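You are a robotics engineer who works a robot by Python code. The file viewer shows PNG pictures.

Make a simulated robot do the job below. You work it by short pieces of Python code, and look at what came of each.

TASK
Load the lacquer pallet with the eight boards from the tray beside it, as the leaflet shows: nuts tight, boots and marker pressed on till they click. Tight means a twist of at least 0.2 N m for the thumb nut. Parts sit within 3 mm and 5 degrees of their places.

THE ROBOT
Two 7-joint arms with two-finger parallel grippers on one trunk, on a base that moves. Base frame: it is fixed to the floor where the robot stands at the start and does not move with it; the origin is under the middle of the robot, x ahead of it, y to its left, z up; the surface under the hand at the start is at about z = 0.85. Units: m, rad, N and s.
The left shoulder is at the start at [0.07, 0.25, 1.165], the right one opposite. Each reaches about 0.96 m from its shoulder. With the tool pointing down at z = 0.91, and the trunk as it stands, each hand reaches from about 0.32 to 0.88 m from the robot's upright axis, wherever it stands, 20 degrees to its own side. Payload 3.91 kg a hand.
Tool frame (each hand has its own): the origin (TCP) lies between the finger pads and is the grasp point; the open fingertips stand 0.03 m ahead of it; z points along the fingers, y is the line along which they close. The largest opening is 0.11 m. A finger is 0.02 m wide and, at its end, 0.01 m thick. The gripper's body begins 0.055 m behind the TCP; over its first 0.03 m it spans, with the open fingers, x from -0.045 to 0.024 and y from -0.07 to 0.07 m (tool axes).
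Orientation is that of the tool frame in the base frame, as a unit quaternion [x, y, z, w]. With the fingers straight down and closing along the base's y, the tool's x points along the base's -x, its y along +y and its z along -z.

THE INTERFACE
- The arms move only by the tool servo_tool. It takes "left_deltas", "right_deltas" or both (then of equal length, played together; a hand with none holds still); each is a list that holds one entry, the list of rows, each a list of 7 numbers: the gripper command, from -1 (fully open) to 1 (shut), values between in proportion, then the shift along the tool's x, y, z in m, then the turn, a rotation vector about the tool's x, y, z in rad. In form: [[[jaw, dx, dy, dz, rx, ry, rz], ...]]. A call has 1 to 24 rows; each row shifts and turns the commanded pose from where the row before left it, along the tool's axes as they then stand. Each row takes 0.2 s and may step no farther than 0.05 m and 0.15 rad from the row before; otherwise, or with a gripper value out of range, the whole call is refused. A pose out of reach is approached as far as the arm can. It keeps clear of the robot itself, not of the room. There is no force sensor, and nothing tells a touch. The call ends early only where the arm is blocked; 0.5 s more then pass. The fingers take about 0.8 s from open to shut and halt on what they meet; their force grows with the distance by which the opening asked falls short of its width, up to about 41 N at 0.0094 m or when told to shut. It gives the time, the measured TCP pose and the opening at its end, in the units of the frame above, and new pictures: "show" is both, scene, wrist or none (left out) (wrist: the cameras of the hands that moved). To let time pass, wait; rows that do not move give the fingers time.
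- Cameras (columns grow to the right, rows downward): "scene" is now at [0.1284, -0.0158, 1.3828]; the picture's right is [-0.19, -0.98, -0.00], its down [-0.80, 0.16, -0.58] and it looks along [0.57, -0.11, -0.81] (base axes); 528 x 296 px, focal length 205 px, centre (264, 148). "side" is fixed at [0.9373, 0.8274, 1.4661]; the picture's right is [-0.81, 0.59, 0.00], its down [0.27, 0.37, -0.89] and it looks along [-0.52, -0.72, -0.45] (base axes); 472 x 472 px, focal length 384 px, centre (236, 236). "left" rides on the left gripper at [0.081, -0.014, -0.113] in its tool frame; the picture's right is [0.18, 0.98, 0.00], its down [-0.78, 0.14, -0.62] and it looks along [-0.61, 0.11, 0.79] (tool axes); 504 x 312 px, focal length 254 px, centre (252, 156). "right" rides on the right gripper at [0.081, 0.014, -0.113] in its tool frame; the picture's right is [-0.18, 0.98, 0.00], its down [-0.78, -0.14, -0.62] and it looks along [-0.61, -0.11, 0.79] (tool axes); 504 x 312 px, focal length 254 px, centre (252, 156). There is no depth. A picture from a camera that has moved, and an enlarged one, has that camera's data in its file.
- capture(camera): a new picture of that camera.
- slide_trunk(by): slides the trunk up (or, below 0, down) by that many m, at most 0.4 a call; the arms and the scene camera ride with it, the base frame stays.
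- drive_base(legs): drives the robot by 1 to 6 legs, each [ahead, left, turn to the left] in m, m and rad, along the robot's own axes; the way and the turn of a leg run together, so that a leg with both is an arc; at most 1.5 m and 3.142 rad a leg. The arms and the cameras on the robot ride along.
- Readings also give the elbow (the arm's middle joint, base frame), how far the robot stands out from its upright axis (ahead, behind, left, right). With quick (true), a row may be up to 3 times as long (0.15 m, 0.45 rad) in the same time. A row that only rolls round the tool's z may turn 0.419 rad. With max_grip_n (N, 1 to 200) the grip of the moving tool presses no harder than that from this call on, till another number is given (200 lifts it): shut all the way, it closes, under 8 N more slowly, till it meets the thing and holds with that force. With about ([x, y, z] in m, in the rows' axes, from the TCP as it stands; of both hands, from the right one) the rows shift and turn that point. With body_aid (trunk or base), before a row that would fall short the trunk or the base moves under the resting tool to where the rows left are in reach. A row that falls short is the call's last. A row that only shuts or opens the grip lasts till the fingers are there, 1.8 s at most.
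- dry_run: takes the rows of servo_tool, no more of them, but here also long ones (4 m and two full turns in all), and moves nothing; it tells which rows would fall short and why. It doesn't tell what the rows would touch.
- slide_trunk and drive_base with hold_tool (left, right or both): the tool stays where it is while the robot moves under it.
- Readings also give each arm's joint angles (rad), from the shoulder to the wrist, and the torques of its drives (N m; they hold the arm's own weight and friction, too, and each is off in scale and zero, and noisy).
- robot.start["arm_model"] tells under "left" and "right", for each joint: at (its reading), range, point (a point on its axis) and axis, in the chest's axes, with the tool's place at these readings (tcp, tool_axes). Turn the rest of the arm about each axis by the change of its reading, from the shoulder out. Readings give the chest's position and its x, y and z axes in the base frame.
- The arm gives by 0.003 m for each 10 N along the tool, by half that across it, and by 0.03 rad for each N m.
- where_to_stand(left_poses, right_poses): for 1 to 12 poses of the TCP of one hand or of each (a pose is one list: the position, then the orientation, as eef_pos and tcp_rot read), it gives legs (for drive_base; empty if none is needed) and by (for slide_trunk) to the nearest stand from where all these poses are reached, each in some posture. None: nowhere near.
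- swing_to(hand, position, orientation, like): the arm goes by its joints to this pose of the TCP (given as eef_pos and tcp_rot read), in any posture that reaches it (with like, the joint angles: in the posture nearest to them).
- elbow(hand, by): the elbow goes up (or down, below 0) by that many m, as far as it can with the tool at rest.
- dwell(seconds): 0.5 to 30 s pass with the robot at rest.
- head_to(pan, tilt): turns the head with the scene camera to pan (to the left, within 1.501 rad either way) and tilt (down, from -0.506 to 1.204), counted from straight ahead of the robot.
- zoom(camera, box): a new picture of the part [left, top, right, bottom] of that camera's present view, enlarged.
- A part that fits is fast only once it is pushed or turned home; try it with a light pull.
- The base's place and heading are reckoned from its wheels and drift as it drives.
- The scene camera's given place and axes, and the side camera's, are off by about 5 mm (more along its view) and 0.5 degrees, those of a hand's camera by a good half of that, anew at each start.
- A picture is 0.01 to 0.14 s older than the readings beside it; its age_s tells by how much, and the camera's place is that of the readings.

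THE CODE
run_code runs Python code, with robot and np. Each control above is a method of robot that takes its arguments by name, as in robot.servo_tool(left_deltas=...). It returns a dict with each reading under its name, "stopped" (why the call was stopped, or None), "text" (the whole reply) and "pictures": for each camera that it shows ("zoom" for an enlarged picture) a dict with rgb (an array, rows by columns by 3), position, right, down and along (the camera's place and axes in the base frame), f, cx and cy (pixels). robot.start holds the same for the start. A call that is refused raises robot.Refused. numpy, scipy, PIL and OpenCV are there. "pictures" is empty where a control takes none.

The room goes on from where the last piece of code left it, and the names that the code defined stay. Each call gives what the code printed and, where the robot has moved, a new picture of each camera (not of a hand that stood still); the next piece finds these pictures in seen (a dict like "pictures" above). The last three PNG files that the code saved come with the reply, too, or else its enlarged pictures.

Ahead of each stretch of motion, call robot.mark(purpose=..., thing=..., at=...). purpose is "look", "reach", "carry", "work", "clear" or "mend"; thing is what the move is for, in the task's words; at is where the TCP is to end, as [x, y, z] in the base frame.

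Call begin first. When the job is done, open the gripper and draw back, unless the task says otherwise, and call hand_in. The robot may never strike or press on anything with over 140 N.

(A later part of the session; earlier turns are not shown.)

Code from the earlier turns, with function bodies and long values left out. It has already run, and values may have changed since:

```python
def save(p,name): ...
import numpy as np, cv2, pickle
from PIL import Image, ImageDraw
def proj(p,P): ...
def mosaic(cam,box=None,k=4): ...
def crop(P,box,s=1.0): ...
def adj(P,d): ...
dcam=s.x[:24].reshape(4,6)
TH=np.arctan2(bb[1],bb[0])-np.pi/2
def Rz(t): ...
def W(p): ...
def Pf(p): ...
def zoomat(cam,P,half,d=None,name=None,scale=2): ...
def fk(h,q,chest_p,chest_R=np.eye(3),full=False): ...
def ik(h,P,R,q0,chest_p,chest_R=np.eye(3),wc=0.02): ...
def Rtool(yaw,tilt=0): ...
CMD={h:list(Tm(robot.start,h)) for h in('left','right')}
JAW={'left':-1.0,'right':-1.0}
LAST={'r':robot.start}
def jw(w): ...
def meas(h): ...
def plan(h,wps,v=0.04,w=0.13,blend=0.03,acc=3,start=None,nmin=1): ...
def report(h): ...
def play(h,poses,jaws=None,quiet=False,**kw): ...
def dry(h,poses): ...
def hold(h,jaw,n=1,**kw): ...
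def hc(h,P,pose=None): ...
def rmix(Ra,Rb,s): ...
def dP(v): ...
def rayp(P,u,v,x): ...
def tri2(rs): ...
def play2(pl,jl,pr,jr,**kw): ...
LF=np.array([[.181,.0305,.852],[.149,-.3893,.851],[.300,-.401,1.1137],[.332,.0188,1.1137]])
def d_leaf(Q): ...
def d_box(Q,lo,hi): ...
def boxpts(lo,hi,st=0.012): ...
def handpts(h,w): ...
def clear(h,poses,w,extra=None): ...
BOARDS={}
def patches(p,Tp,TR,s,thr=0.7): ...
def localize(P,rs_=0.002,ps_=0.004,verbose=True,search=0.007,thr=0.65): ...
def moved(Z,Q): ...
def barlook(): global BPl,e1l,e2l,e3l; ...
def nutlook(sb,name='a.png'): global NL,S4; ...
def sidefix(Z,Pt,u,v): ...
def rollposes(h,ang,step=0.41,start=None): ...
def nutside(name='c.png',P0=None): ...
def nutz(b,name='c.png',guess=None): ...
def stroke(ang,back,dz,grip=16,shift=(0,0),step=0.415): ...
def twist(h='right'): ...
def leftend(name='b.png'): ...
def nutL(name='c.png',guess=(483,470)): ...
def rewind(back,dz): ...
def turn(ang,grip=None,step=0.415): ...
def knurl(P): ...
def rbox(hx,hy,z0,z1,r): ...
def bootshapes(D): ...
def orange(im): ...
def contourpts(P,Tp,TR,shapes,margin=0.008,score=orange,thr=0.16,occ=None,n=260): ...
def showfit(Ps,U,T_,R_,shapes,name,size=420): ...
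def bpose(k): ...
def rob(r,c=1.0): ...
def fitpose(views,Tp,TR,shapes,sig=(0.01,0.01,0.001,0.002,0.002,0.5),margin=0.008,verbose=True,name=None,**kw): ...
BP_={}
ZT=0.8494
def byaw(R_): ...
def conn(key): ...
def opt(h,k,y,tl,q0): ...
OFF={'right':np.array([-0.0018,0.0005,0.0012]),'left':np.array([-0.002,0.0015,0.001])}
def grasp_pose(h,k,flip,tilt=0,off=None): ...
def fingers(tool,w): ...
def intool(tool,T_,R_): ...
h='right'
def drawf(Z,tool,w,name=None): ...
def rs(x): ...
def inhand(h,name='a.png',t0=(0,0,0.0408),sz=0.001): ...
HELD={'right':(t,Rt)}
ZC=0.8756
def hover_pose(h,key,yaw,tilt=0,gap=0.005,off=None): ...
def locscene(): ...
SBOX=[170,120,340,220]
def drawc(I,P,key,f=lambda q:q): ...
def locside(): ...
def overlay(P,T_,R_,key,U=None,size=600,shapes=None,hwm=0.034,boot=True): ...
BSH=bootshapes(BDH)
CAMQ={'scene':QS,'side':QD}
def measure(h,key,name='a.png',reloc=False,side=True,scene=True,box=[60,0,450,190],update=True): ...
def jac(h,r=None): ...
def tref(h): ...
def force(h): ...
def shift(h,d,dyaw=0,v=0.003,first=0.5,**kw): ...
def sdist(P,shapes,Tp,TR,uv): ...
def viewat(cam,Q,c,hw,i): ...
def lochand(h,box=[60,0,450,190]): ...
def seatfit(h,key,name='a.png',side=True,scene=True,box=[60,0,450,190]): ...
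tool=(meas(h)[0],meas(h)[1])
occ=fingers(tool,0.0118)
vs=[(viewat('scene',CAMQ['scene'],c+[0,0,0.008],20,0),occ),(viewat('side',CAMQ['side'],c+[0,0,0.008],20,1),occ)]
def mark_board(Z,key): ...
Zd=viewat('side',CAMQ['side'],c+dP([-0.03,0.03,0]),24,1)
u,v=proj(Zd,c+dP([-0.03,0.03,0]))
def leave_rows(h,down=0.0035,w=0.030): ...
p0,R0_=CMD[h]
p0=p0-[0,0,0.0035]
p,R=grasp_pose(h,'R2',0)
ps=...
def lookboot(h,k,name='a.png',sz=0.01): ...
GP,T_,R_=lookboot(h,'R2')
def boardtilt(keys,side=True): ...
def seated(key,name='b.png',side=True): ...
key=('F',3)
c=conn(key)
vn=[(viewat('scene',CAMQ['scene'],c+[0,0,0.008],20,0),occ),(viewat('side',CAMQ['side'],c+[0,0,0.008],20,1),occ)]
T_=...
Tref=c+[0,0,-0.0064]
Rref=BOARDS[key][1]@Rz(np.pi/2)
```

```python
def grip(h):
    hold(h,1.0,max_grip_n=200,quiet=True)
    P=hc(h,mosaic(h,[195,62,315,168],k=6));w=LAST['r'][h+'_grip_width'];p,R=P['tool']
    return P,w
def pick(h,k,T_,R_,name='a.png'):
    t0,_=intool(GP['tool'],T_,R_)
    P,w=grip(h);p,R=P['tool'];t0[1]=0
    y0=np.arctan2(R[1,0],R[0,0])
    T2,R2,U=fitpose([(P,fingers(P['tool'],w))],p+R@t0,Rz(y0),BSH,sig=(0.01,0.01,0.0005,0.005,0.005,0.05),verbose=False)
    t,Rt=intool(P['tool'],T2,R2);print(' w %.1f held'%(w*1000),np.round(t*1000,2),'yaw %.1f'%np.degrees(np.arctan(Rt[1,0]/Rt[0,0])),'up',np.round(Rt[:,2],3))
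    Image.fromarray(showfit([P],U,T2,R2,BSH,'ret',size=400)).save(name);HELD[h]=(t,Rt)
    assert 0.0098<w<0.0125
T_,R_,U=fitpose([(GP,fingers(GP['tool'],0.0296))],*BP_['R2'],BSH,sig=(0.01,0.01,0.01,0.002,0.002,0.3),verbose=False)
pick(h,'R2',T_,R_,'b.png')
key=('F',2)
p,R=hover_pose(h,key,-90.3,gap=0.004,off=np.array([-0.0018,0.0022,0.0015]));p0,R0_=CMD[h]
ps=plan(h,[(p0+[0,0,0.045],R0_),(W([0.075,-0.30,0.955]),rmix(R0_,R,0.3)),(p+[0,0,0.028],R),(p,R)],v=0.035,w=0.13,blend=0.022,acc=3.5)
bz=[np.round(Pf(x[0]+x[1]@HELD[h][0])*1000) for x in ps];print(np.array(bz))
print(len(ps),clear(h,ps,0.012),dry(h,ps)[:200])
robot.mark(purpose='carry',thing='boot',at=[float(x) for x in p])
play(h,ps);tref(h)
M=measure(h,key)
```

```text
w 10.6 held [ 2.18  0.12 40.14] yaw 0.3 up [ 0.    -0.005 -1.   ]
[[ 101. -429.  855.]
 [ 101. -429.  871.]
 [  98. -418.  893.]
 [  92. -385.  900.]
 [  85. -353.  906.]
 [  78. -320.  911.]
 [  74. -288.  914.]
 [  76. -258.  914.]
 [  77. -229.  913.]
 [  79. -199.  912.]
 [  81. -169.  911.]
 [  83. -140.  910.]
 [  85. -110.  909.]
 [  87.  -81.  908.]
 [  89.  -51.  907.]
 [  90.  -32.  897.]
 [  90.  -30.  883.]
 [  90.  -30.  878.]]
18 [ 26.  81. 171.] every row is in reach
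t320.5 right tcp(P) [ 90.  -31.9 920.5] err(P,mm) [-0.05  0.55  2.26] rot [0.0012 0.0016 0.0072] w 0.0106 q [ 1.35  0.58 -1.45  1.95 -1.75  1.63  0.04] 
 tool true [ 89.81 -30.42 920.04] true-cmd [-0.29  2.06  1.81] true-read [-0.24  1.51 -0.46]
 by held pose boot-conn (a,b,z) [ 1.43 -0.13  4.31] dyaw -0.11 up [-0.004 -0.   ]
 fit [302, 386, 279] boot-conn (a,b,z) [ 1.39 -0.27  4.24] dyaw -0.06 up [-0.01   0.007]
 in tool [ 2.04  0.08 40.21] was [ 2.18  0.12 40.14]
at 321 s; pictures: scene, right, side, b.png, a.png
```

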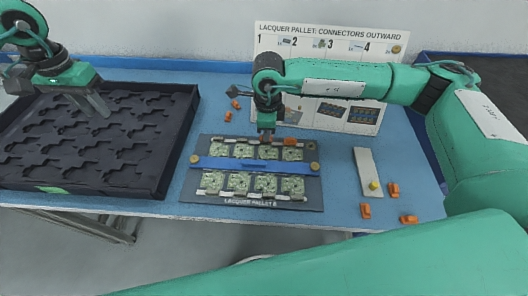

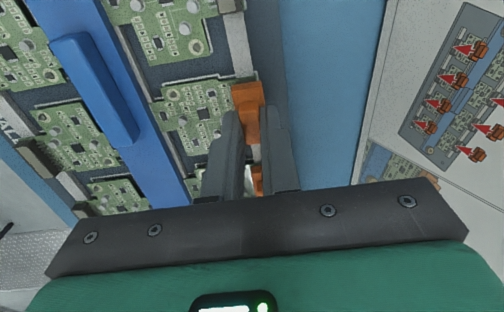

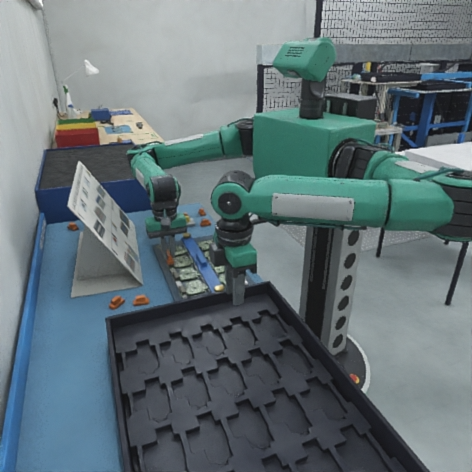

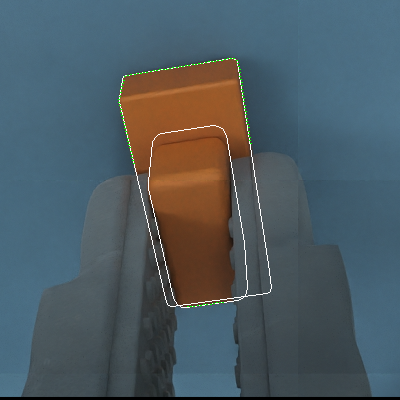

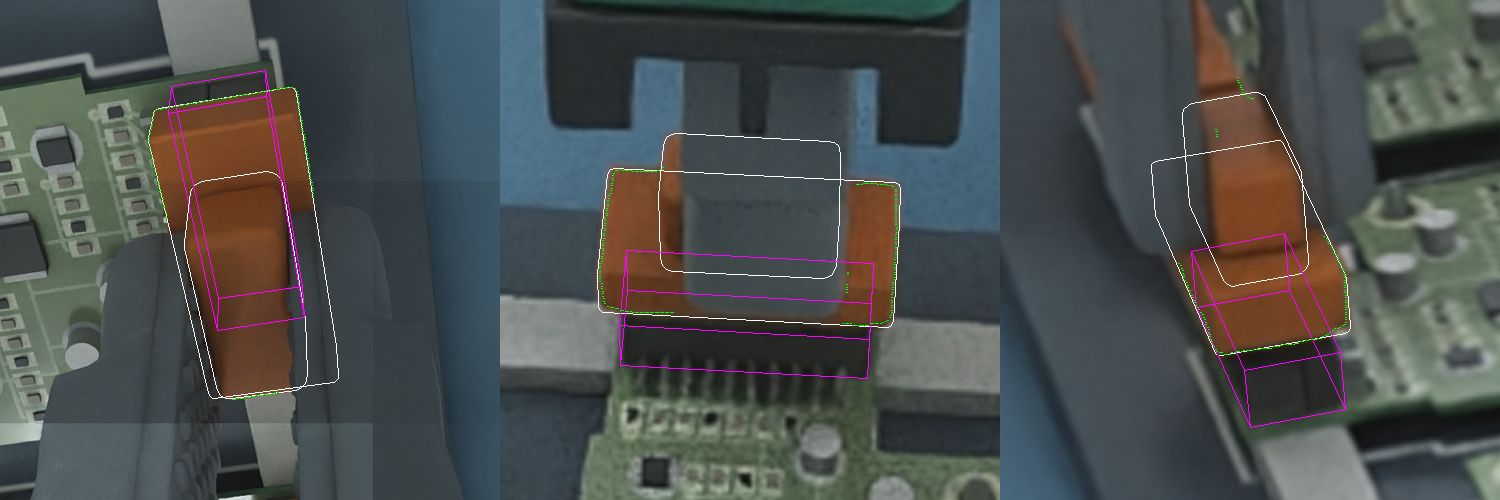

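```python
robot.mark(purpose='carry',thing='boot',at=[float(x) for x in CMD[h][0]+dP([-.0015,0,-.0034])])
shift(h,[-0.0015,0.0001,-0.0034],0,v=0.002);tref(h)
M=measure(h,key,update=False)
d=M['d']
if np.abs(d[:2]).max()<0.0008:
    robot.mark(purpose='work',thing='boot',at=[float(x) for x in CMD[h][0]+dP([0,0,-.012])])
    shift(h,[-d[0]*0.8,-d[1]*0.8,-(d[2]+0.0042)],0,v=0.002,first=0.3);force(h);M=measure(h,key,update=False)
```

```text
t321.3 right tcp(P) [ 86.9 -32.2 918.2] err(P,mm) [-1.68  0.12  3.36] rot [0.0028 0.0004 0.01  ] w 0.0106 q [ 1.34  0.58 -1.46  1.95 -1.75  1.63  0.04] 
 tool true [ 87.52 -30.1  916.47] true-cmd [-1.08  2.28  1.63] true-read [ 0.6   2.15 -1.73]
 by held pose boot-conn (a,b,z) [-0.9   0.07  0.66] dyaw -0.04 up [-0.01   0.006]
 fit [302, 376, 296] boot-conn (a,b,z) [-0.95  0.18  0.86] dyaw -0.27 up [-0.008  0.009]
 in tool [ 2.14  0.03 40.01] was [ 2.04  0.08 40.21]
at 321 s; pictures: scene, right, side, a.png
```

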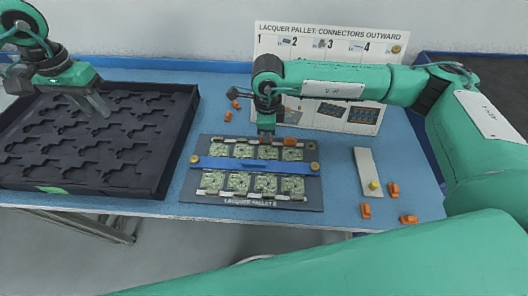

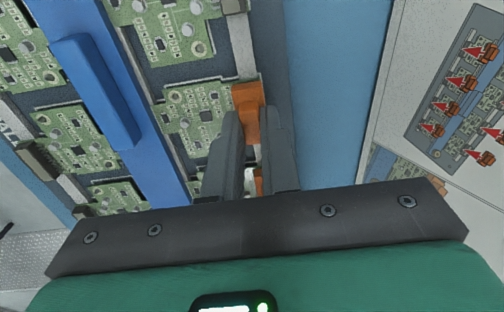

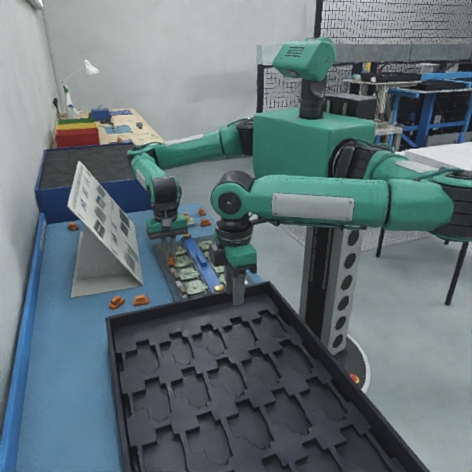

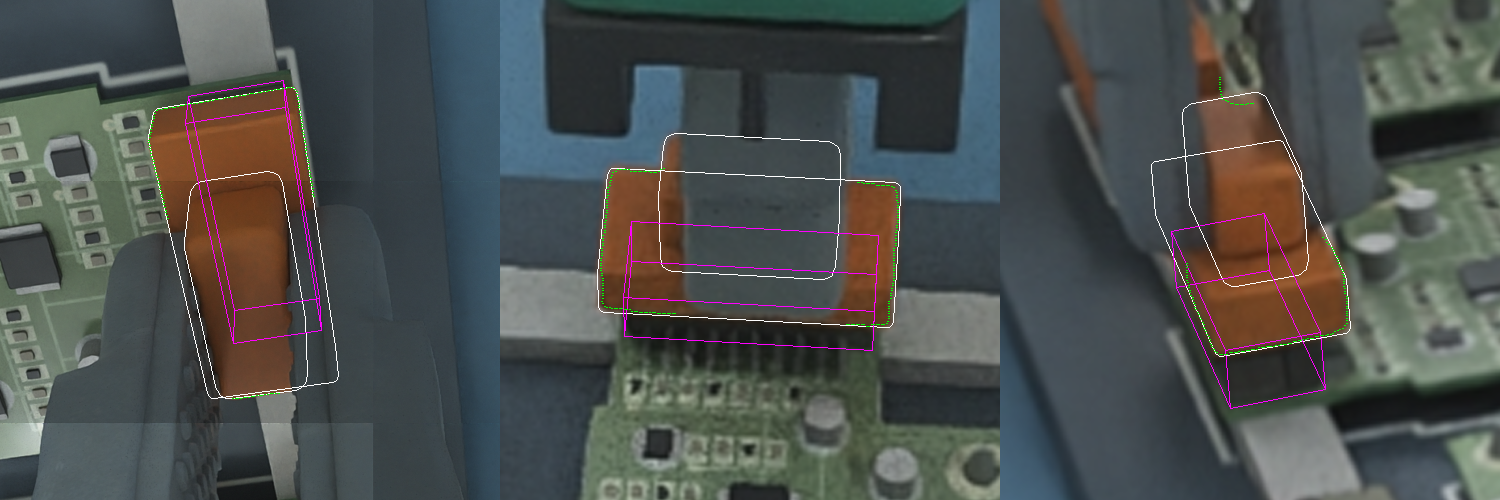

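```python
robot.mark(purpose='work',thing='boot',at=[float(x) for x in CMD[h][0]+dP([0.0008,0,-.013])])
p,R=CMD[h]
play(h,[(p+dP([0.0008,-0.0001,-0.0003]),R),(p+dP([0.0008,-0.0001,-0.0022]),R),(p+dP([0.0008,-0.0001,-0.0048]),R)]);force(h)
M=measure(h,key,update=False)
if M['d'][2]<-0.002:
    for i in range(3):
        p,R=CMD[h];play(h,[(p+[0,0,-0.0016],R)]);force(h);M=measure(h,key,update=False)
```

```text
t322.2 right tcp(P) [ 88.8 -32.9 912.6] err(P,mm) [-0.65 -0.42  2.56] rot [0.0028 0.0004 0.01  ] w 0.0106 q [ 1.34  0.58 -1.46  1.95 -1.76  1.62  0.04] 
 force on tool (a,b,z) [ 0.3 -0.  -0.4] dtau [-0.24  0.68  0.64  0.02  0.16 -0.14 -0.04]
 tool true [ 88.11 -30.64 910.99] true-cmd [-1.28  1.84  0.96] true-read [-0.64  2.26 -1.61]
 by held pose boot-conn (a,b,z) [-0.28 -0.47 -4.81] dyaw -0.05 up [-0.01   0.007]
 fit [302, 380, 278] boot-conn (a,b,z) [-0.29 -0.3  -4.29] dyaw -0.16 up [-0.014  0.004]
 in tool [ 2.21  0.07 39.69] was [ 2.04  0.08 40.21]
t322.7 right tcp(P) [ 88.5 -33.1 912.4] err(P,mm) [-0.91 -0.6   3.96] rot [ 0.0016 -0.0012  0.0084] w 0.0108 q [ 1.34  0.59 -1.46  1.96 -1.77  1.62  0.04] 
 force on tool (a,b,z) [2.5 0.8 1.8] dtau [-1.7   0.41 -1.04  1.06  0.61  0.03 -0.06]
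 tool true [ 87.82 -30.7  910.84] true-cmd [-1.58  1.77  2.4 ] true-read [-0.66  2.37 -1.56]
 by held pose boot-conn (a,b,z) [-0.47 -0.5  -4.96] dyaw -0.12 up [-0.013  0.006]
 fit [303, 379, 285] boot-conn (a,b,z) [-0.36 -0.44 -4.82] dyaw 0.29 up [-0.017  0.009]
 in tool [ 2.1   0.2  40.07] was [ 2.04  0.08 40.21]
t323.3 right tcp(P) [ 87.6 -32.1 910.1] err(P,mm) [-1.8   0.41  3.26] rot [ 0.0016 -0.0012  0.0056] w 0.0108 q [ 1.33  0.58 -1.46  1.95 -1.77  1.62  0.04] 
 force on tool (a,b,z) [3.7 0.7 4.2] dtau [-2.86 -0.15 -2.32  1.47  0.82  0.06 -0.03]
 tool true [ 88.16 -30.65 909.53] true-cmd [-1.24  1.82  2.69] true-read [ 0.56  1.42 -0.57]
 by held pose boot-conn (a,b,z) [-0.11 -0.49 -6.27] dyaw -0.16 up [-0.013  0.007]
 fit [303, 388, 287] boot-conn (a,b,z) [-0.05 -0.46 -6.16] dyaw 0.15 up [-0.018  0.012]
 in tool [ 2.06  0.15 40.09] was [ 2.04  0.08 40.21]
t323.7 right tcp(P) [ 87.6 -32.1 910.1] err(P,mm) [-1.8   0.41  4.86] rot [ 0.0016 -0.0012  0.0056] w 0.0108 q [ 1.33  0.58 -1.46  1.95 -1.77  1.62  0.04] 
 force on tool (a,b,z) [ 3.2 -0.2  7.8] dtau [-4.67 -0.66 -2.89  0.88  0.68 -0.04 -0.07]
 tool true [ 88.15 -30.67 909.52] true-cmd [-1.25  1.81  4.28] true-read [ 0.55  1.4  -0.58]
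 by held pose boot-conn (a,b,z) [-0.1  -0.5  -6.29] dyaw -0.18 up [-0.014  0.007]
 fit [303, 373, 286] boot-conn (a,b,z) [-0.09 -0.46 -6.18] dyaw 0.02 up [-0.018  0.01 ]
 in tool [ 2.07  0.09 40.1 ] was [ 2.04  0.08 40.21]
at 324 s; pictures: scene, right, side, a.png
```

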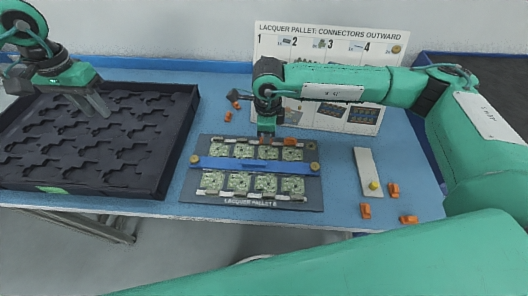

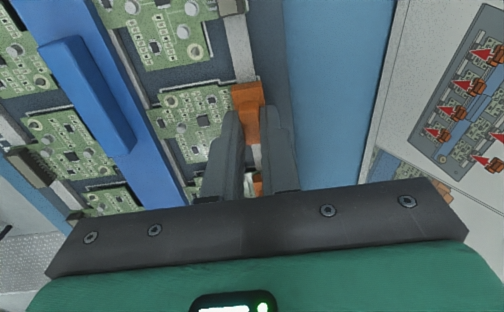

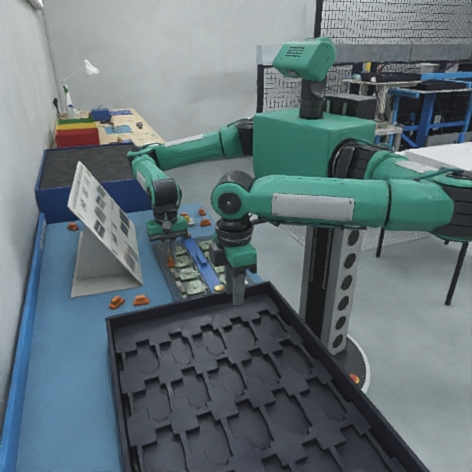

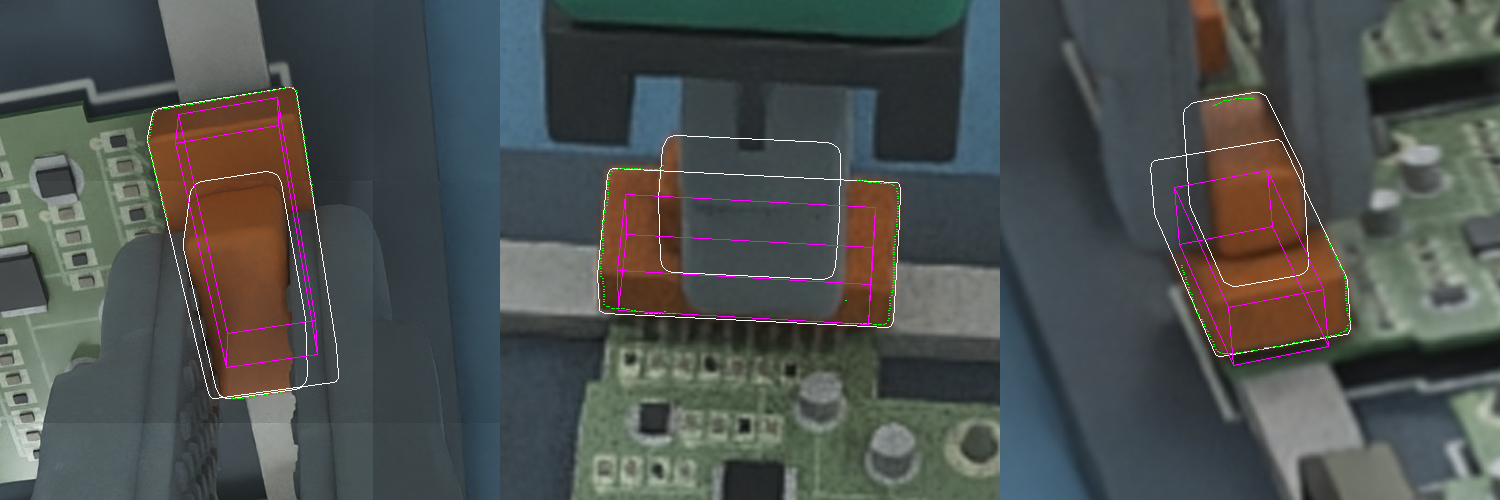

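```python
zs=M['Q']['tool'][0][2];p,R=CMD[h]
def atz(z): return (np.r_[CMD[h][0][:2],z],CMD[h][1])
robot.mark(purpose='work',thing='boot',at=[float(x) for x in atz(zs)[0]])
play(h,[atz(zs-0.0063),atz(zs-0.0063),atz(zs-0.0022)],quiet=True)
play(h,[atz(zs-0.0010),atz(zs+0.0002)],max_grip_n=1.5);force(h)
seatfit(h,key);boardtilt([key])
```

```text
t325.4 right tcp(P) [ 87.6 -31.8 910. ] err(P,mm) [-1.78  0.72  0.28] rot [-0.0024 -0.0032  0.0056] w 0.0116 q [ 1.34  0.58 -1.46  1.95 -1.77  1.62  0.05] 
 force on tool (a,b,z) [ 3.1  0.9 -2.5] dtau [0.09 0.11 0.31 1.8  0.69 0.05 0.06]
 tool true [ 88.15 -30.53 909.91] true-cmd [-1.25  1.94  0.19] true-read [ 0.54  1.22 -0.09]
 boot-conn [-0.16 -0.54 -5.93] dyaw -0.1 up [-0.009  0.007] in tool [ 2.02  0.06 40.23]
scene ('F', 2) 23 dz inner/mid/outer [-0.16 -0.14 -0.12]
side ('F', 2) 20 dz inner/mid/outer [0.03 0.27 0.5 ]
at 325 s; pictures: scene, side, a.png
```

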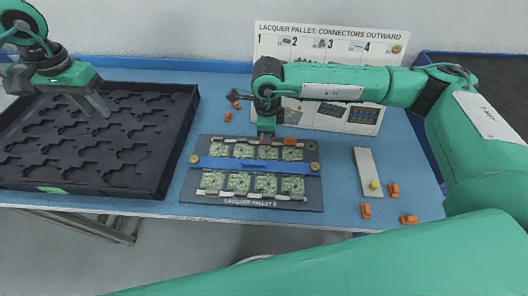

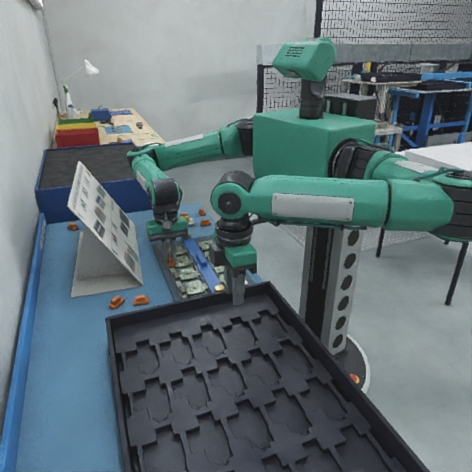

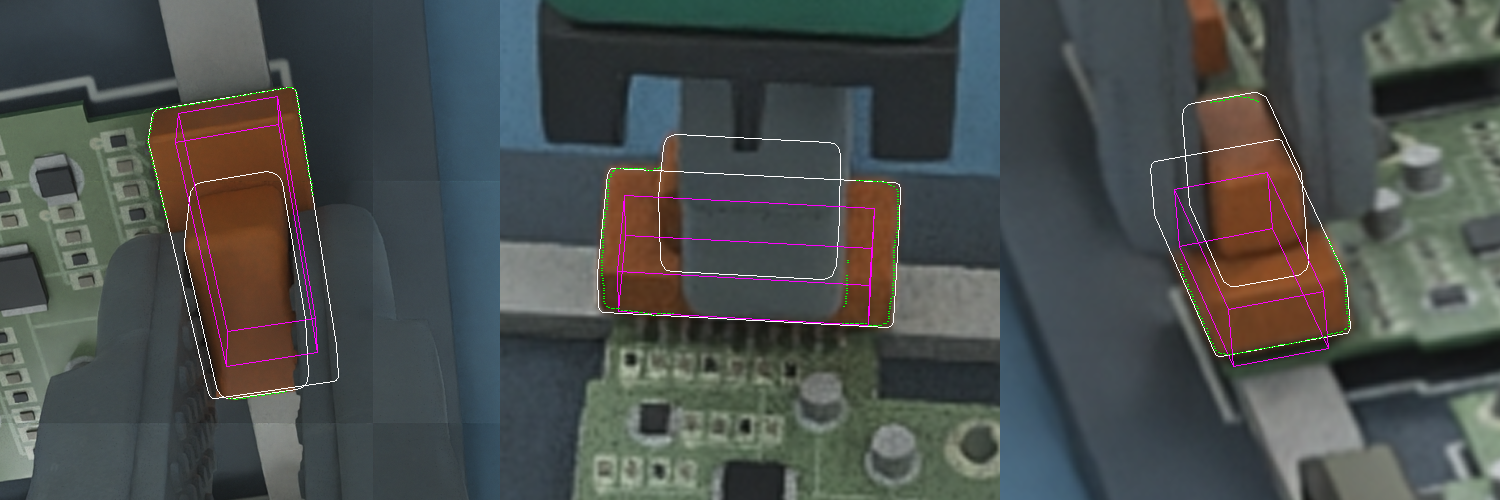

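```python
robot.mark(purpose='clear',thing='boot',at=[float(x) for x in CMD[h][0]])
hold(h,jw(0.028))
seatfit(h,key);boardtilt([key])
```

```text
t325.7 right tcp(P) [ 87.1 -33.  911.4] err(P,mm) [-2.27 -0.55  1.68] rot [-0.0052 -0.0035  0.0072] w 0.0278 q [ 1.34  0.58 -1.46  1.95 -1.77  1.62  0.05] 
 tool true [ 87.42 -30.77 910.34] true-cmd [-1.98  1.71  0.62] true-read [ 0.29  2.26 -1.06]
 boot-conn [-0.15 -0.47 -6.  ] dyaw -0.2 up [-0.004  0.008] in tool [ 2.38  0.74 40.73]
scene ('F', 2) 22 dz inner/mid/outer [-0.37 -0.35 -0.32]
side ('F', 2) 21 dz inner/mid/outer [0.08 0.2  0.31]
at 326 s; pictures: scene, right, side, a.png
```

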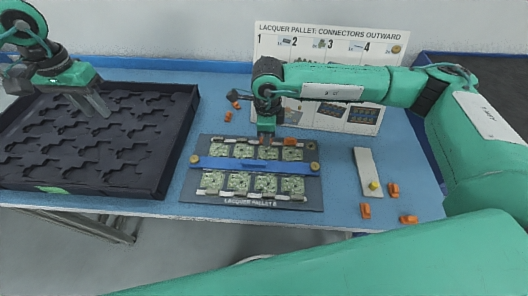

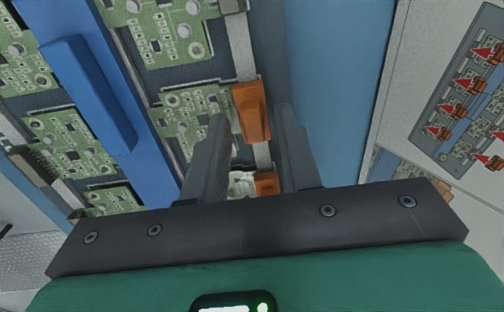

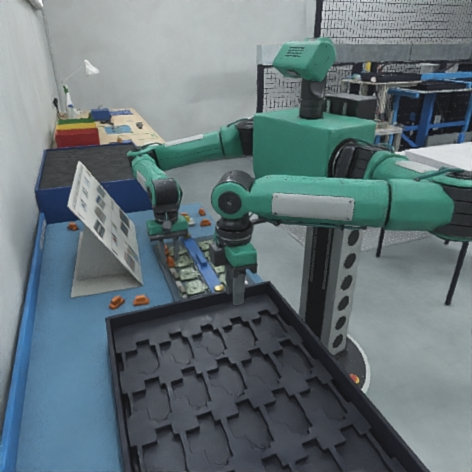

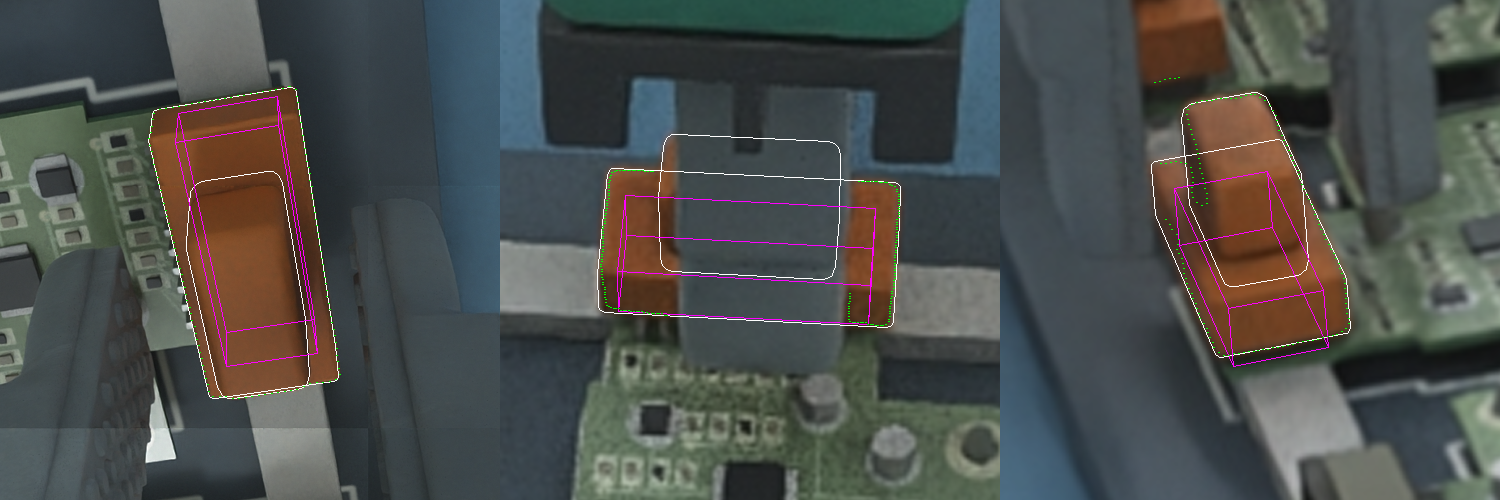

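```python
key=('F',3);c=Pf(conn(key));R=Rtool(-90.4);p0,R0_=CMD[h]
p=W(np.array([c[0],c[1]-0.0005,0.9112])-np.array([-0.0018,0.0026,0.0014]))
ps=plan(h,[(p0+dP([0,-0.012,0.005]),R),(p+dP([0,0.012,0.005]),R),(p,R)],v=0.02,blend=0.01)
robot.mark(purpose='mend',thing='boot',at=[float(x) for x in p])
play(h,ps,jw(0.028))
T_,R_=seatfit(h,key)
```

```text
t327.5 right tcp(P) [  87.1 -105.1  911.3] err(P,mm) [-3.04  0.33  1.5 ] rot [-0.004  -0.0019  0.0099] w 0.0278 q [ 1.32  0.77 -1.45  2.06 -1.76  1.61 -0.03] 
 tool true [  89.09 -103.2   910.11] true-cmd [-1.07  2.22  0.31] true-read [ 1.97  1.89 -1.19]
 boot-conn [-0.05 -0.48 -4.98] dyaw -0.1 up [0.008 0.003] in tool [ 0.74 -0.86 39.48]
at 328 s; pictures: scene, right, side, a.png
```

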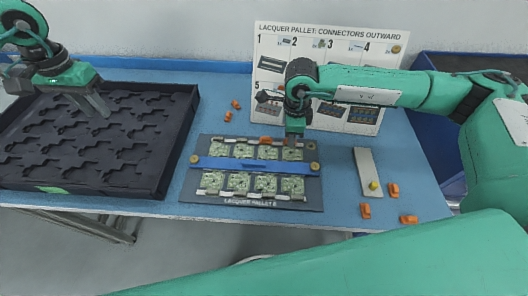

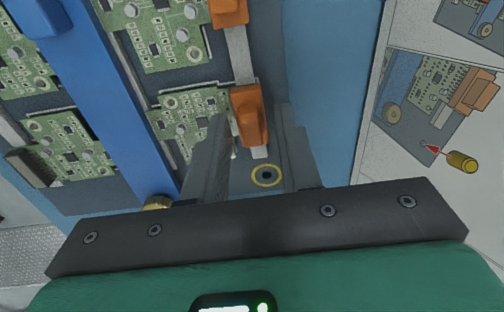

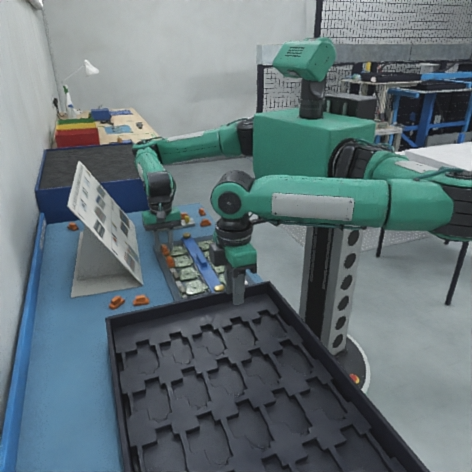

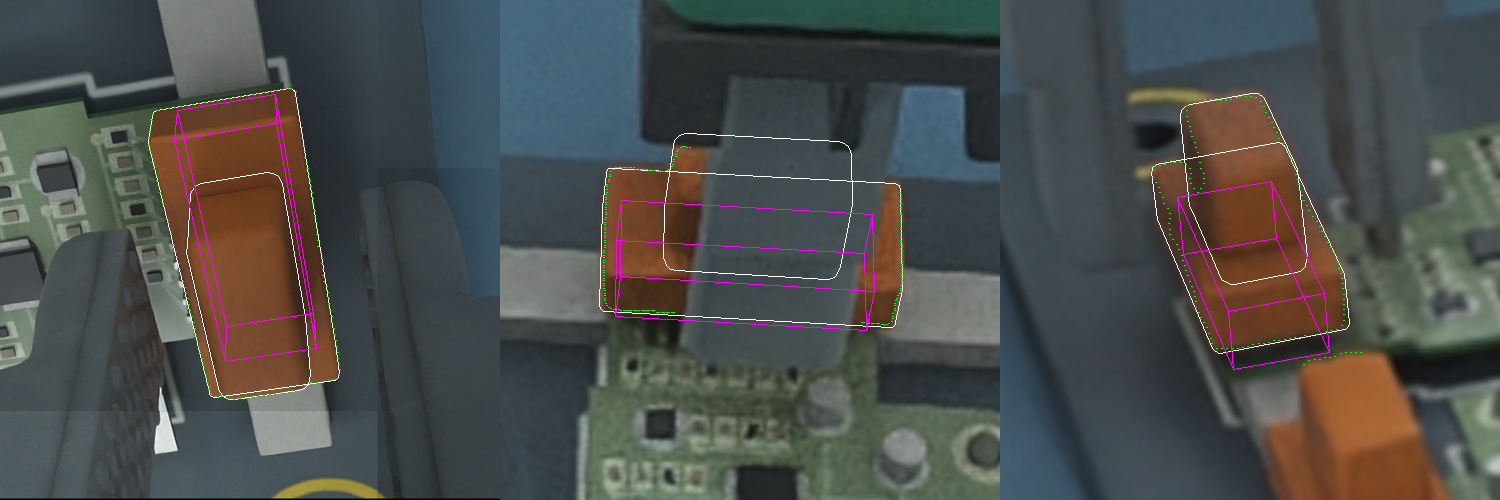

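```python
p,R=CMD[h];p=p+dP([-0.0006,0,0.0014])
robot.mark(purpose='mend',thing='boot',at=[float(x) for x in p+[0,0,0.0065]])
play(h,[(p,R),(p,R)],[jw(0.022),1.0],max_grip_n=200,quiet=True)
play(h,[(p+[0,0,0.003],R),(p+[0,0,0.0065],R)]);tref(h)
HELD[h]=(np.array([0.0007,0,0.0402]),HELD[h][1])
M=measure(h,key);boardtilt([key])
```

```text
t329.0 right tcp(P) [  87.7 -105.4  918.9] err(P,mm) [-1.83 -0.02  1.2 ] rot [0.0056 0.0007 0.0055] w 0.0105 q [ 1.33  0.78 -1.44  2.08 -1.74  1.61 -0.03] 
 tool true [  86.84 -103.77  918.34] true-cmd [-2.72  1.65  0.64] true-read [-0.89  1.67 -0.56]
 by held pose boot-conn (a,b,z) [-1.54 -0.8   2.54] dyaw -0.12 up [-0.011  0.009]
 fit [293, 394, 273] boot-conn (a,b,z) [-1.63 -0.41  1.71] dyaw 0.34 up [-0.003 -0.003]
 in tool [ 1.08 -0.09 41.03] was [ 0.7  0.  40.2]
scene ('F', 3) 23 dz inner/mid/outer [ 0.16  0.05 -0.07]
side ('F', 3) 19 dz inner/mid/outer [-0.13  0.09  0.31]
at 329 s; pictures: scene, right, side, a.png
```

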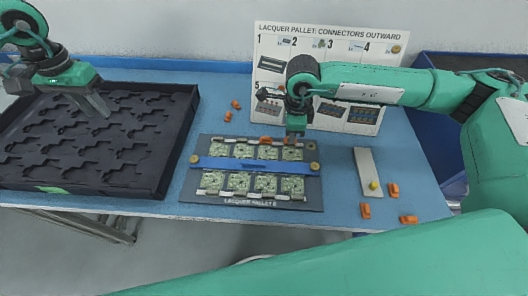

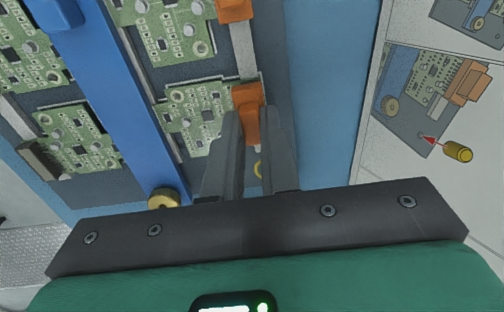

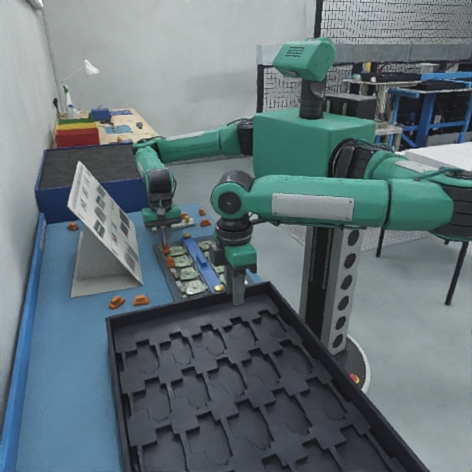

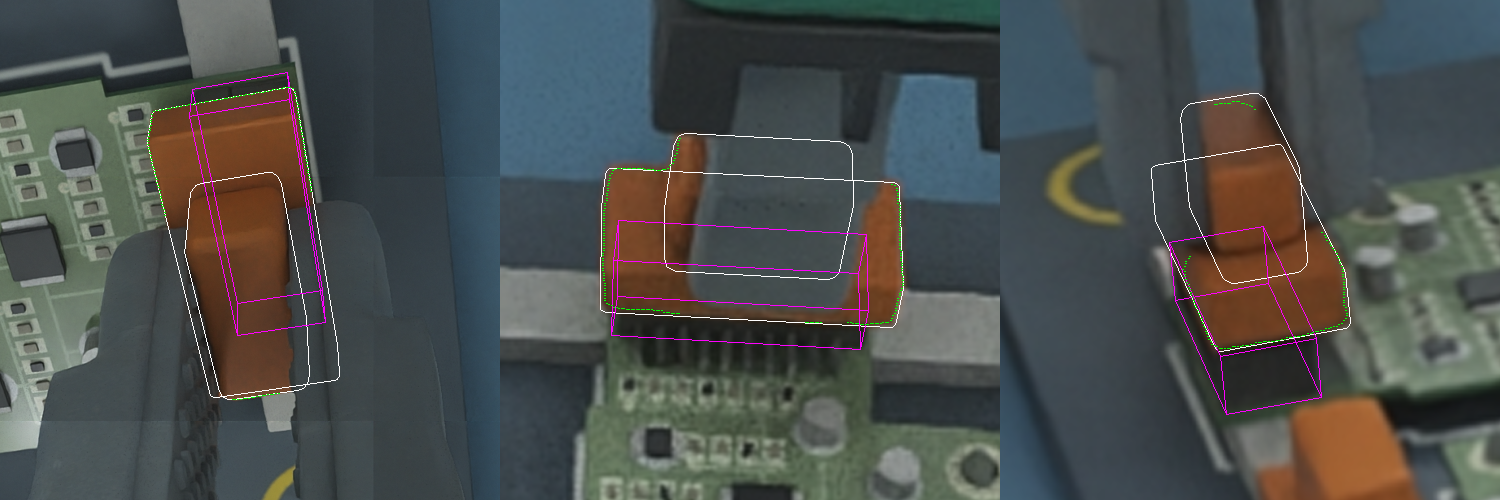

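```python
def atzh(h,z): return (np.r_[CMD[h][0][:2],z],CMD[h][1])
def press(h,key,corr,dyaw=0,neutral=0.0007,**kw):
    """corr: lateral correction (a,b); boot is just above the connector"""
    t,Rt=HELD[h];p,R=CMD[h];R2=Rz(np.radians(dyaw))@R
    zs=ZC-0.0061-(R@t)[2];z0=p[2];z1=zs-neutral-0.0008+0.0012
    q=p+dP([corr[0],corr[1],0])
    zz=[z0-0.0004,z0-0.0004+(z1-z0)*0.3,z0+(z1-z0)*0.68,z1]
    play(h,[(np.r_[q[:2],z],R2) for z in zz],quiet=True);F=force(h)
    if F[2]>8: print('resists early');report(h);return False
    play(h,[atzh(h,z1-0.003),atzh(h,zs-neutral-0.0056),atzh(h,zs-neutral-0.0056)],quiet=True);force(h)
    M=measure(h,key,update=False,**kw)
    if M['d'][2]>-0.0056: print('not home');return False
    zs=M['Q']['tool'][0][2]
    play(h,[atzh(h,zs-neutral-0.0015)],quiet=True)
    play(h,[atzh(h,zs-neutral-0.0003),atzh(h,zs-neutral+0.0010)],max_grip_n=1.5,quiet=True);force(h)
    robot.mark(purpose='clear',thing='boot',at=[float(x) for x in CMD[h][0]])
    hold(h,jw(0.028))
    T_,R_=seatfit(h,key,**kw);return (T_-conn(key))[2]<-0.0056
robot.mark(purpose='mend',thing='boot',at=[float(x) for x in CMD[h][0]-[0,0,0.008]])
shift(h,[0.0009,-0.0002,-0.0012],0,v=0.002);tref(h)
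M=measure(h,key,update=False);d=M['d']-[0,-0.00045,0]
if np.abs(d[:2]).max()<0.0009:
    robot.mark(purpose='work',thing='boot',at=[float(x) for x in CMD[h][0]-[0,0,0.007]])
    print(press(h,key,-0.7*d[:2]))
```

```text
t329.5 right tcp(P) [  89.  -105.2  919. ] err(P,mm) [-1.45  0.42  2.5 ] rot [0.0056 0.0007 0.0071] w 0.0105 q [ 1.32  0.78 -1.44  2.07 -1.75  1.61 -0.03] 
 tool true [  88.9  -104.2   917.59] true-cmd [-1.56  1.42  1.09] true-read [-0.11  1.   -1.41]
 by held pose boot-conn (a,b,z) [ 0.42 -0.84  0.96] dyaw 0.38 up [-0.003 -0.003]
 fit [292, 380, 266] boot-conn (a,b,z) [ 0.26 -0.81  1.27] dyaw -0.22 up [ 0.003 -0.006]
 in tool [ 1.11 -0.25 40.72] was [ 1.08 -0.09 41.03]
 force on tool (a,b,z) [ 0.5  0.7 -0.5] dtau [ 0.01  1.03 -0.06  0.63  0.1  -0.01 -0.05]
 force on tool (a,b,z) [-1.7 -0.5  9.7] dtau [-3.54  0.64 -2.97 -1.45 -0.31 -0.18 -0.04]
 tool true [  88.49 -103.89  909.9 ] true-cmd [-1.79  1.49  5.67] true-read [ 0.16  2.23 -0.9 ]
 by held pose boot-conn (a,b,z) [ 0.06 -0.68 -6.73] dyaw 0.40 up [-0.004  0.   ]
 fit [292, 377, 326] boot-conn (a,b,z) [ 0.07 -0.58 -6.43] dyaw 0.43 up [-0.005  0.002]
 in tool [ 1.19 -0.08 40.73] was [ 1.08 -0.09 41.03]
 force on tool (a,b,z) [-1.5 -0.2 -2.5] dtau [ 1.39  0.45  1.34 -0.43 -0.3  -0.1   0.08]
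t333.4 right tcp(P) [  89.6 -105.1  912.7] err(P,mm) [-0.66  0.23  2.5 ] rot [-0.0032  0.0024  0.0071] w 0.0277 q [ 1.32  0.77 -1.44  2.06 -1.76  1.61 -0.04] 
 tool true [  88.62 -103.41  911.03] true-cmd [-1.66  1.96  0.83] true-read [-1.    1.74 -1.67]
 boot-conn [ 0.05 -0.23 -6.12] dyaw 0.3 up [0.007 0.013] in tool [ 1.38 -0.22 41.54]
True
at 333 s; pictures: scene, right, side, a.png
```

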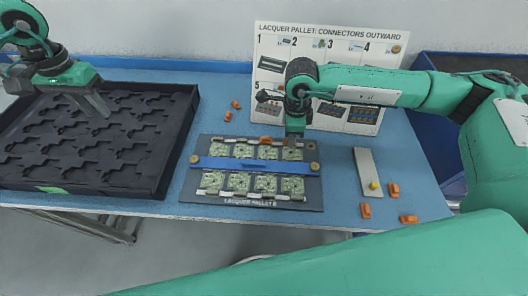

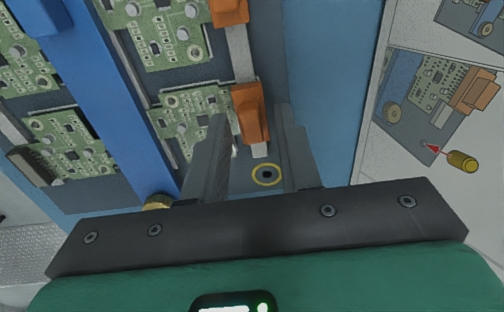

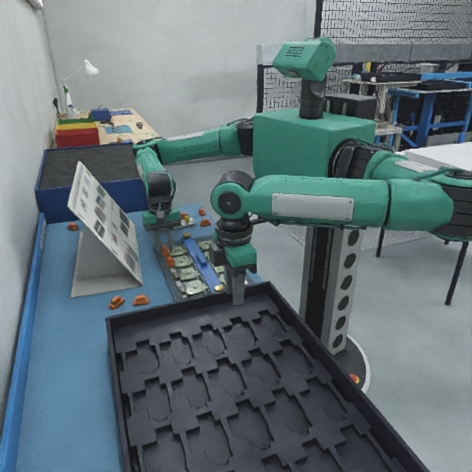

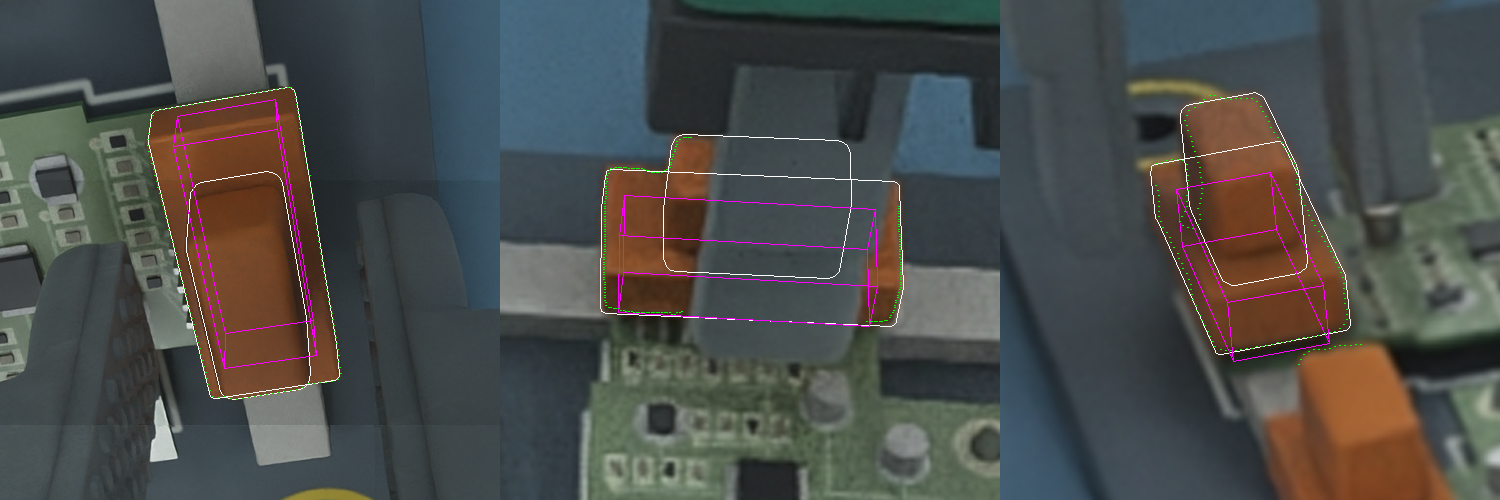

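```python
def armclear(h,ps,q0=None):
    r=LAST['r'];q=np.array(r[h+'_joint angles'] if q0 is None else q0);cp=np.array(r['chest position']);out=[]
    for p,R in ps:
        q,e,m,el=ik(h,p,R,q,cp);_,_,pp,_=fk(h,q,cp,np.eye(3),True)
        fa=Pf(np.array([pp[3]+(pp[5]-pp[3])*s for s in np.linspace(0,1,30)]))
        out.append([d_leaf(fa).min()*1000,d_box(fa,[0.0,-1.2,0],[.48,-.583,.967]).min()*1000,e*1000,m*100])
    return np.round(np.array(out)),q
p0,R0_=CMD[h]
p,R=grasp_pose(h,'R6',0,15,off=np.array([-0.001,0.0,0.002]))
Rm=Rtool(-62,8)
wps=[(p0+[0,0,0.04],R0_),(W([0.075,-0.36,0.975]),Rtool(-75,3)),(W([0.14,-0.515,0.985]),Rm),(W([0.345,-0.515,0.975]),R),(p+dP([0.004,-0.018,0.04]),R),(p,R)]
ps=plan(h,wps,v=0.04,w=0.13,blend=0.035,acc=3.5)
ac,q=armclear(h,ps)
for x,a in zip(ps,ac): print(np.round(Pf(x[0])*1000),clear(h,[x],0.03),a)
print(dry(h,ps)[:200],q)
Z=moved(zoomat('side',BP_['R6'][0]+[0,0,0.1],79,dcam[1],None,2),CAMQ['side'])
I=Image.fromarray(np.asarray(Z['rgb']).astype(np.uint8));d=ImageDraw.Draw(I)
d.line([tuple(x) for x in proj(Z,W(np.vstack([LF,LF[:1]])))],fill=(255,0,255))
d.line([tuple(x) for x in proj(Z,W(np.array([[0.48,-.583,.967],[0,-.583,.967],[0,-.583,.85]])))],fill=(255,255,0))
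for x in proj(Z,p+handpts(h,0.03)[::3]@R.T): d.point(tuple(x),fill=(255,0,0))
I.save('a.png')
```

```text
[  90. -105.  918.] [ 62. 400. 233.] [198. 224.   0.  46.]
[  90. -108.  936.] [ 71. 398. 244.] [207. 234.   0.  45.]
[  89. -132.  952.] [ 78. 375. 272.] [214. 232.   0.  41.]
[  86. -169.  956.] [ 80. 337. 308.] [216. 222.   0.  36.]
[  84. -207.  960.] [ 81. 298. 344.] [217. 214.   0.  33.]
[  82. -246.  964.] [ 82. 261. 380.] [218. 209.   0.  30.]
[  80. -284.  968.] [ 83. 223. 417.] [218. 207.   0.  29.]
[  77. -322.  971.] [ 85. 187. 455.] [219. 207.   0.  29.]
[  79. -360.  975.] [ 83. 152. 492.] [216. 208.   0.  32.]
[  90. -396.  977.] [ 73. 119. 530.] [205. 207.   0.  38.]
[ 105. -431.  980.] [ 70.  92. 566.] [197. 206.   0.  47.]
[ 120. -466.  982.] [ 73.  72. 604.] [197. 207.   0.  47.]
[ 137. -500.  984.] [ 79.  62. 639.] [202. 207.   0.  46.]
[ 172. -515.  983.] [ 73.  46. 657.] [190. 199.   0.  39.]
[ 210. -515.  982.] [ 67.  45. 660.] [170. 196.   0.  38.]
[ 248. -515.  980.] [ 56.  45. 662.] [159. 200.   0.  39.]
[ 286. -515.  978.] [ 31.  44. 665.] [158. 199.   0.  38.]
[ 324. -514.  975.] [ 29.  44. 666.] [162. 194.   0.  37.]
[ 354. -498.  959.] [ 37.  30. 650.] [143. 181.   0.  38.]
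[ 367. -474.  932.] [ 32.  19. 622.] [117. 164.   0.  41.]
[ 371. -459.  910.] [ 38.  29. 603.] [104. 151.   0.  45.]
[ 369. -453.  895.] [ 43.  33. 594.] [100. 143.   0.  47.]
[ 369. -450.  890.] [ 45.  34. 591.] [ 98. 141.   0.  48.]
every row is in reach [ 1.441   0.9078 -1.6302  0.7762 -1.2798  1.5307 -2.0845]
at 333 s; pictures: scene, side, a.png
```

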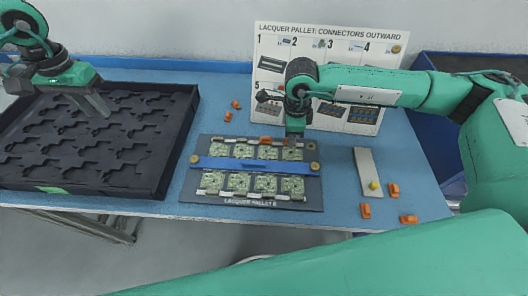

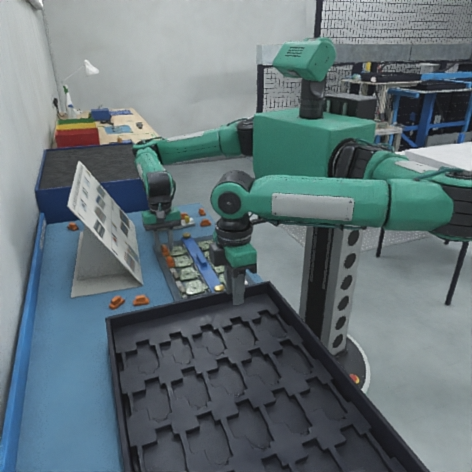

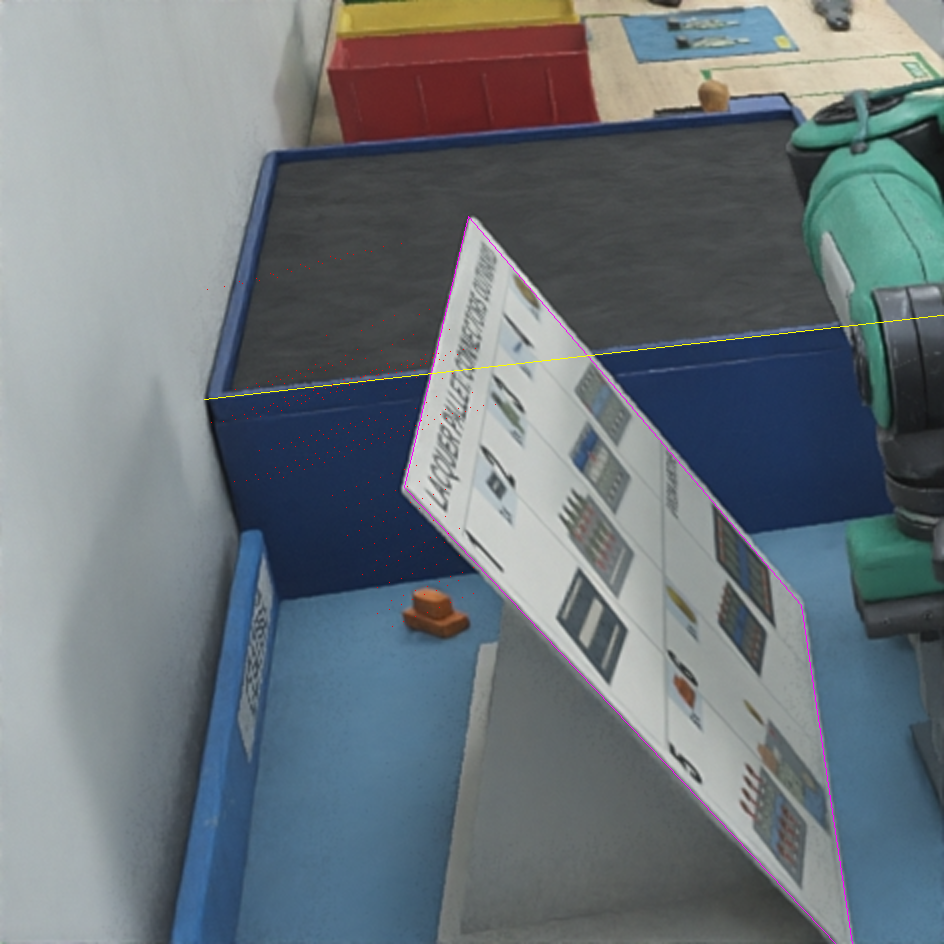

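```python
H30=handpts(h,0.03)
def allclear(ps):
    c=clear(h,ps,0.03);wall=0.48-max(Pf(p+H30@R.T)[:,0].max() for p,R in ps);return c[0],c[1],round(wall*1000)
best=[]
for tl in (8,11,14):
    p,R=grasp_pose(h,'R6',0,tl,off=np.array([-0.001,0.0,0.002]))
    for ym in (-55,-40):
        for bm in (-0.515,-0.53):
            for zm in (0.965,0.985):
                for db in (-0.004,-0.014):
                    wps=[(p0+[0,0,0.04],R0_),(W([0.075,-0.37,zm-0.005]),Rtool((ym-90)/2,3)),(W([0.15,bm,zm]),Rtool(ym,tl-3)),(W([0.335,bm+0.005,zm]),Rtool(ym,tl)),(p+dP([0.0,db,0.035]),R),(p,R)]
                    ps=plan(h,wps,v=0.04,w=0.13,blend=0.035,acc=3.5)
                    dense=plan(h,wps,v=0.013,w=0.043,blend=0.035,acc=1)[25:]
                    c=allclear(dense);best.append((min(c),c,tl,ym,bm,zm,db,wps))
best.sort(key=lambda x:-x[0])
for b in best[:10]: print(b[:7])
```

```text
(np.float64(20.0), (np.float64(20.0), np.float64(21.0), 24), 11, -40, -0.53, 0.965, -0.014)
(20, (np.float64(21.0), np.float64(21.0), 20), 14, -55, -0.515, 0.965, -0.004)
(np.float64(20.0), (np.float64(20.0), np.float64(27.0), 20), 14, -55, -0.515, 0.985, -0.004)
(np.float64(20.0), (np.float64(20.0), np.float64(22.0), 20), 14, -55, -0.515, 0.985, -0.014)
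(20, (np.float64(22.0), np.float64(24.0), 20), 14, -55, -0.53, 0.985, -0.004)
(20, (np.float64(21.0), np.float64(24.0), 20), 14, -40, -0.515, 0.965, -0.004)
(np.float64(20.0), (np.float64(24.0), np.float64(20.0), 20), 14, -40, -0.515, 0.965, -0.014)
(20, (np.float64(21.0), np.float64(24.0), 20), 14, -40, -0.515, 0.985, -0.014)
(20, (np.float64(21.0), np.float64(26.0), 20), 14, -40, -0.53, 0.985, -0.004)
(np.float64(20.0), (np.float64(26.0), np.float64(20.0), 20), 14, -40, -0.53, 0.985, -0.014)
at 333 s; pictures: none, as the robot has not moved
```

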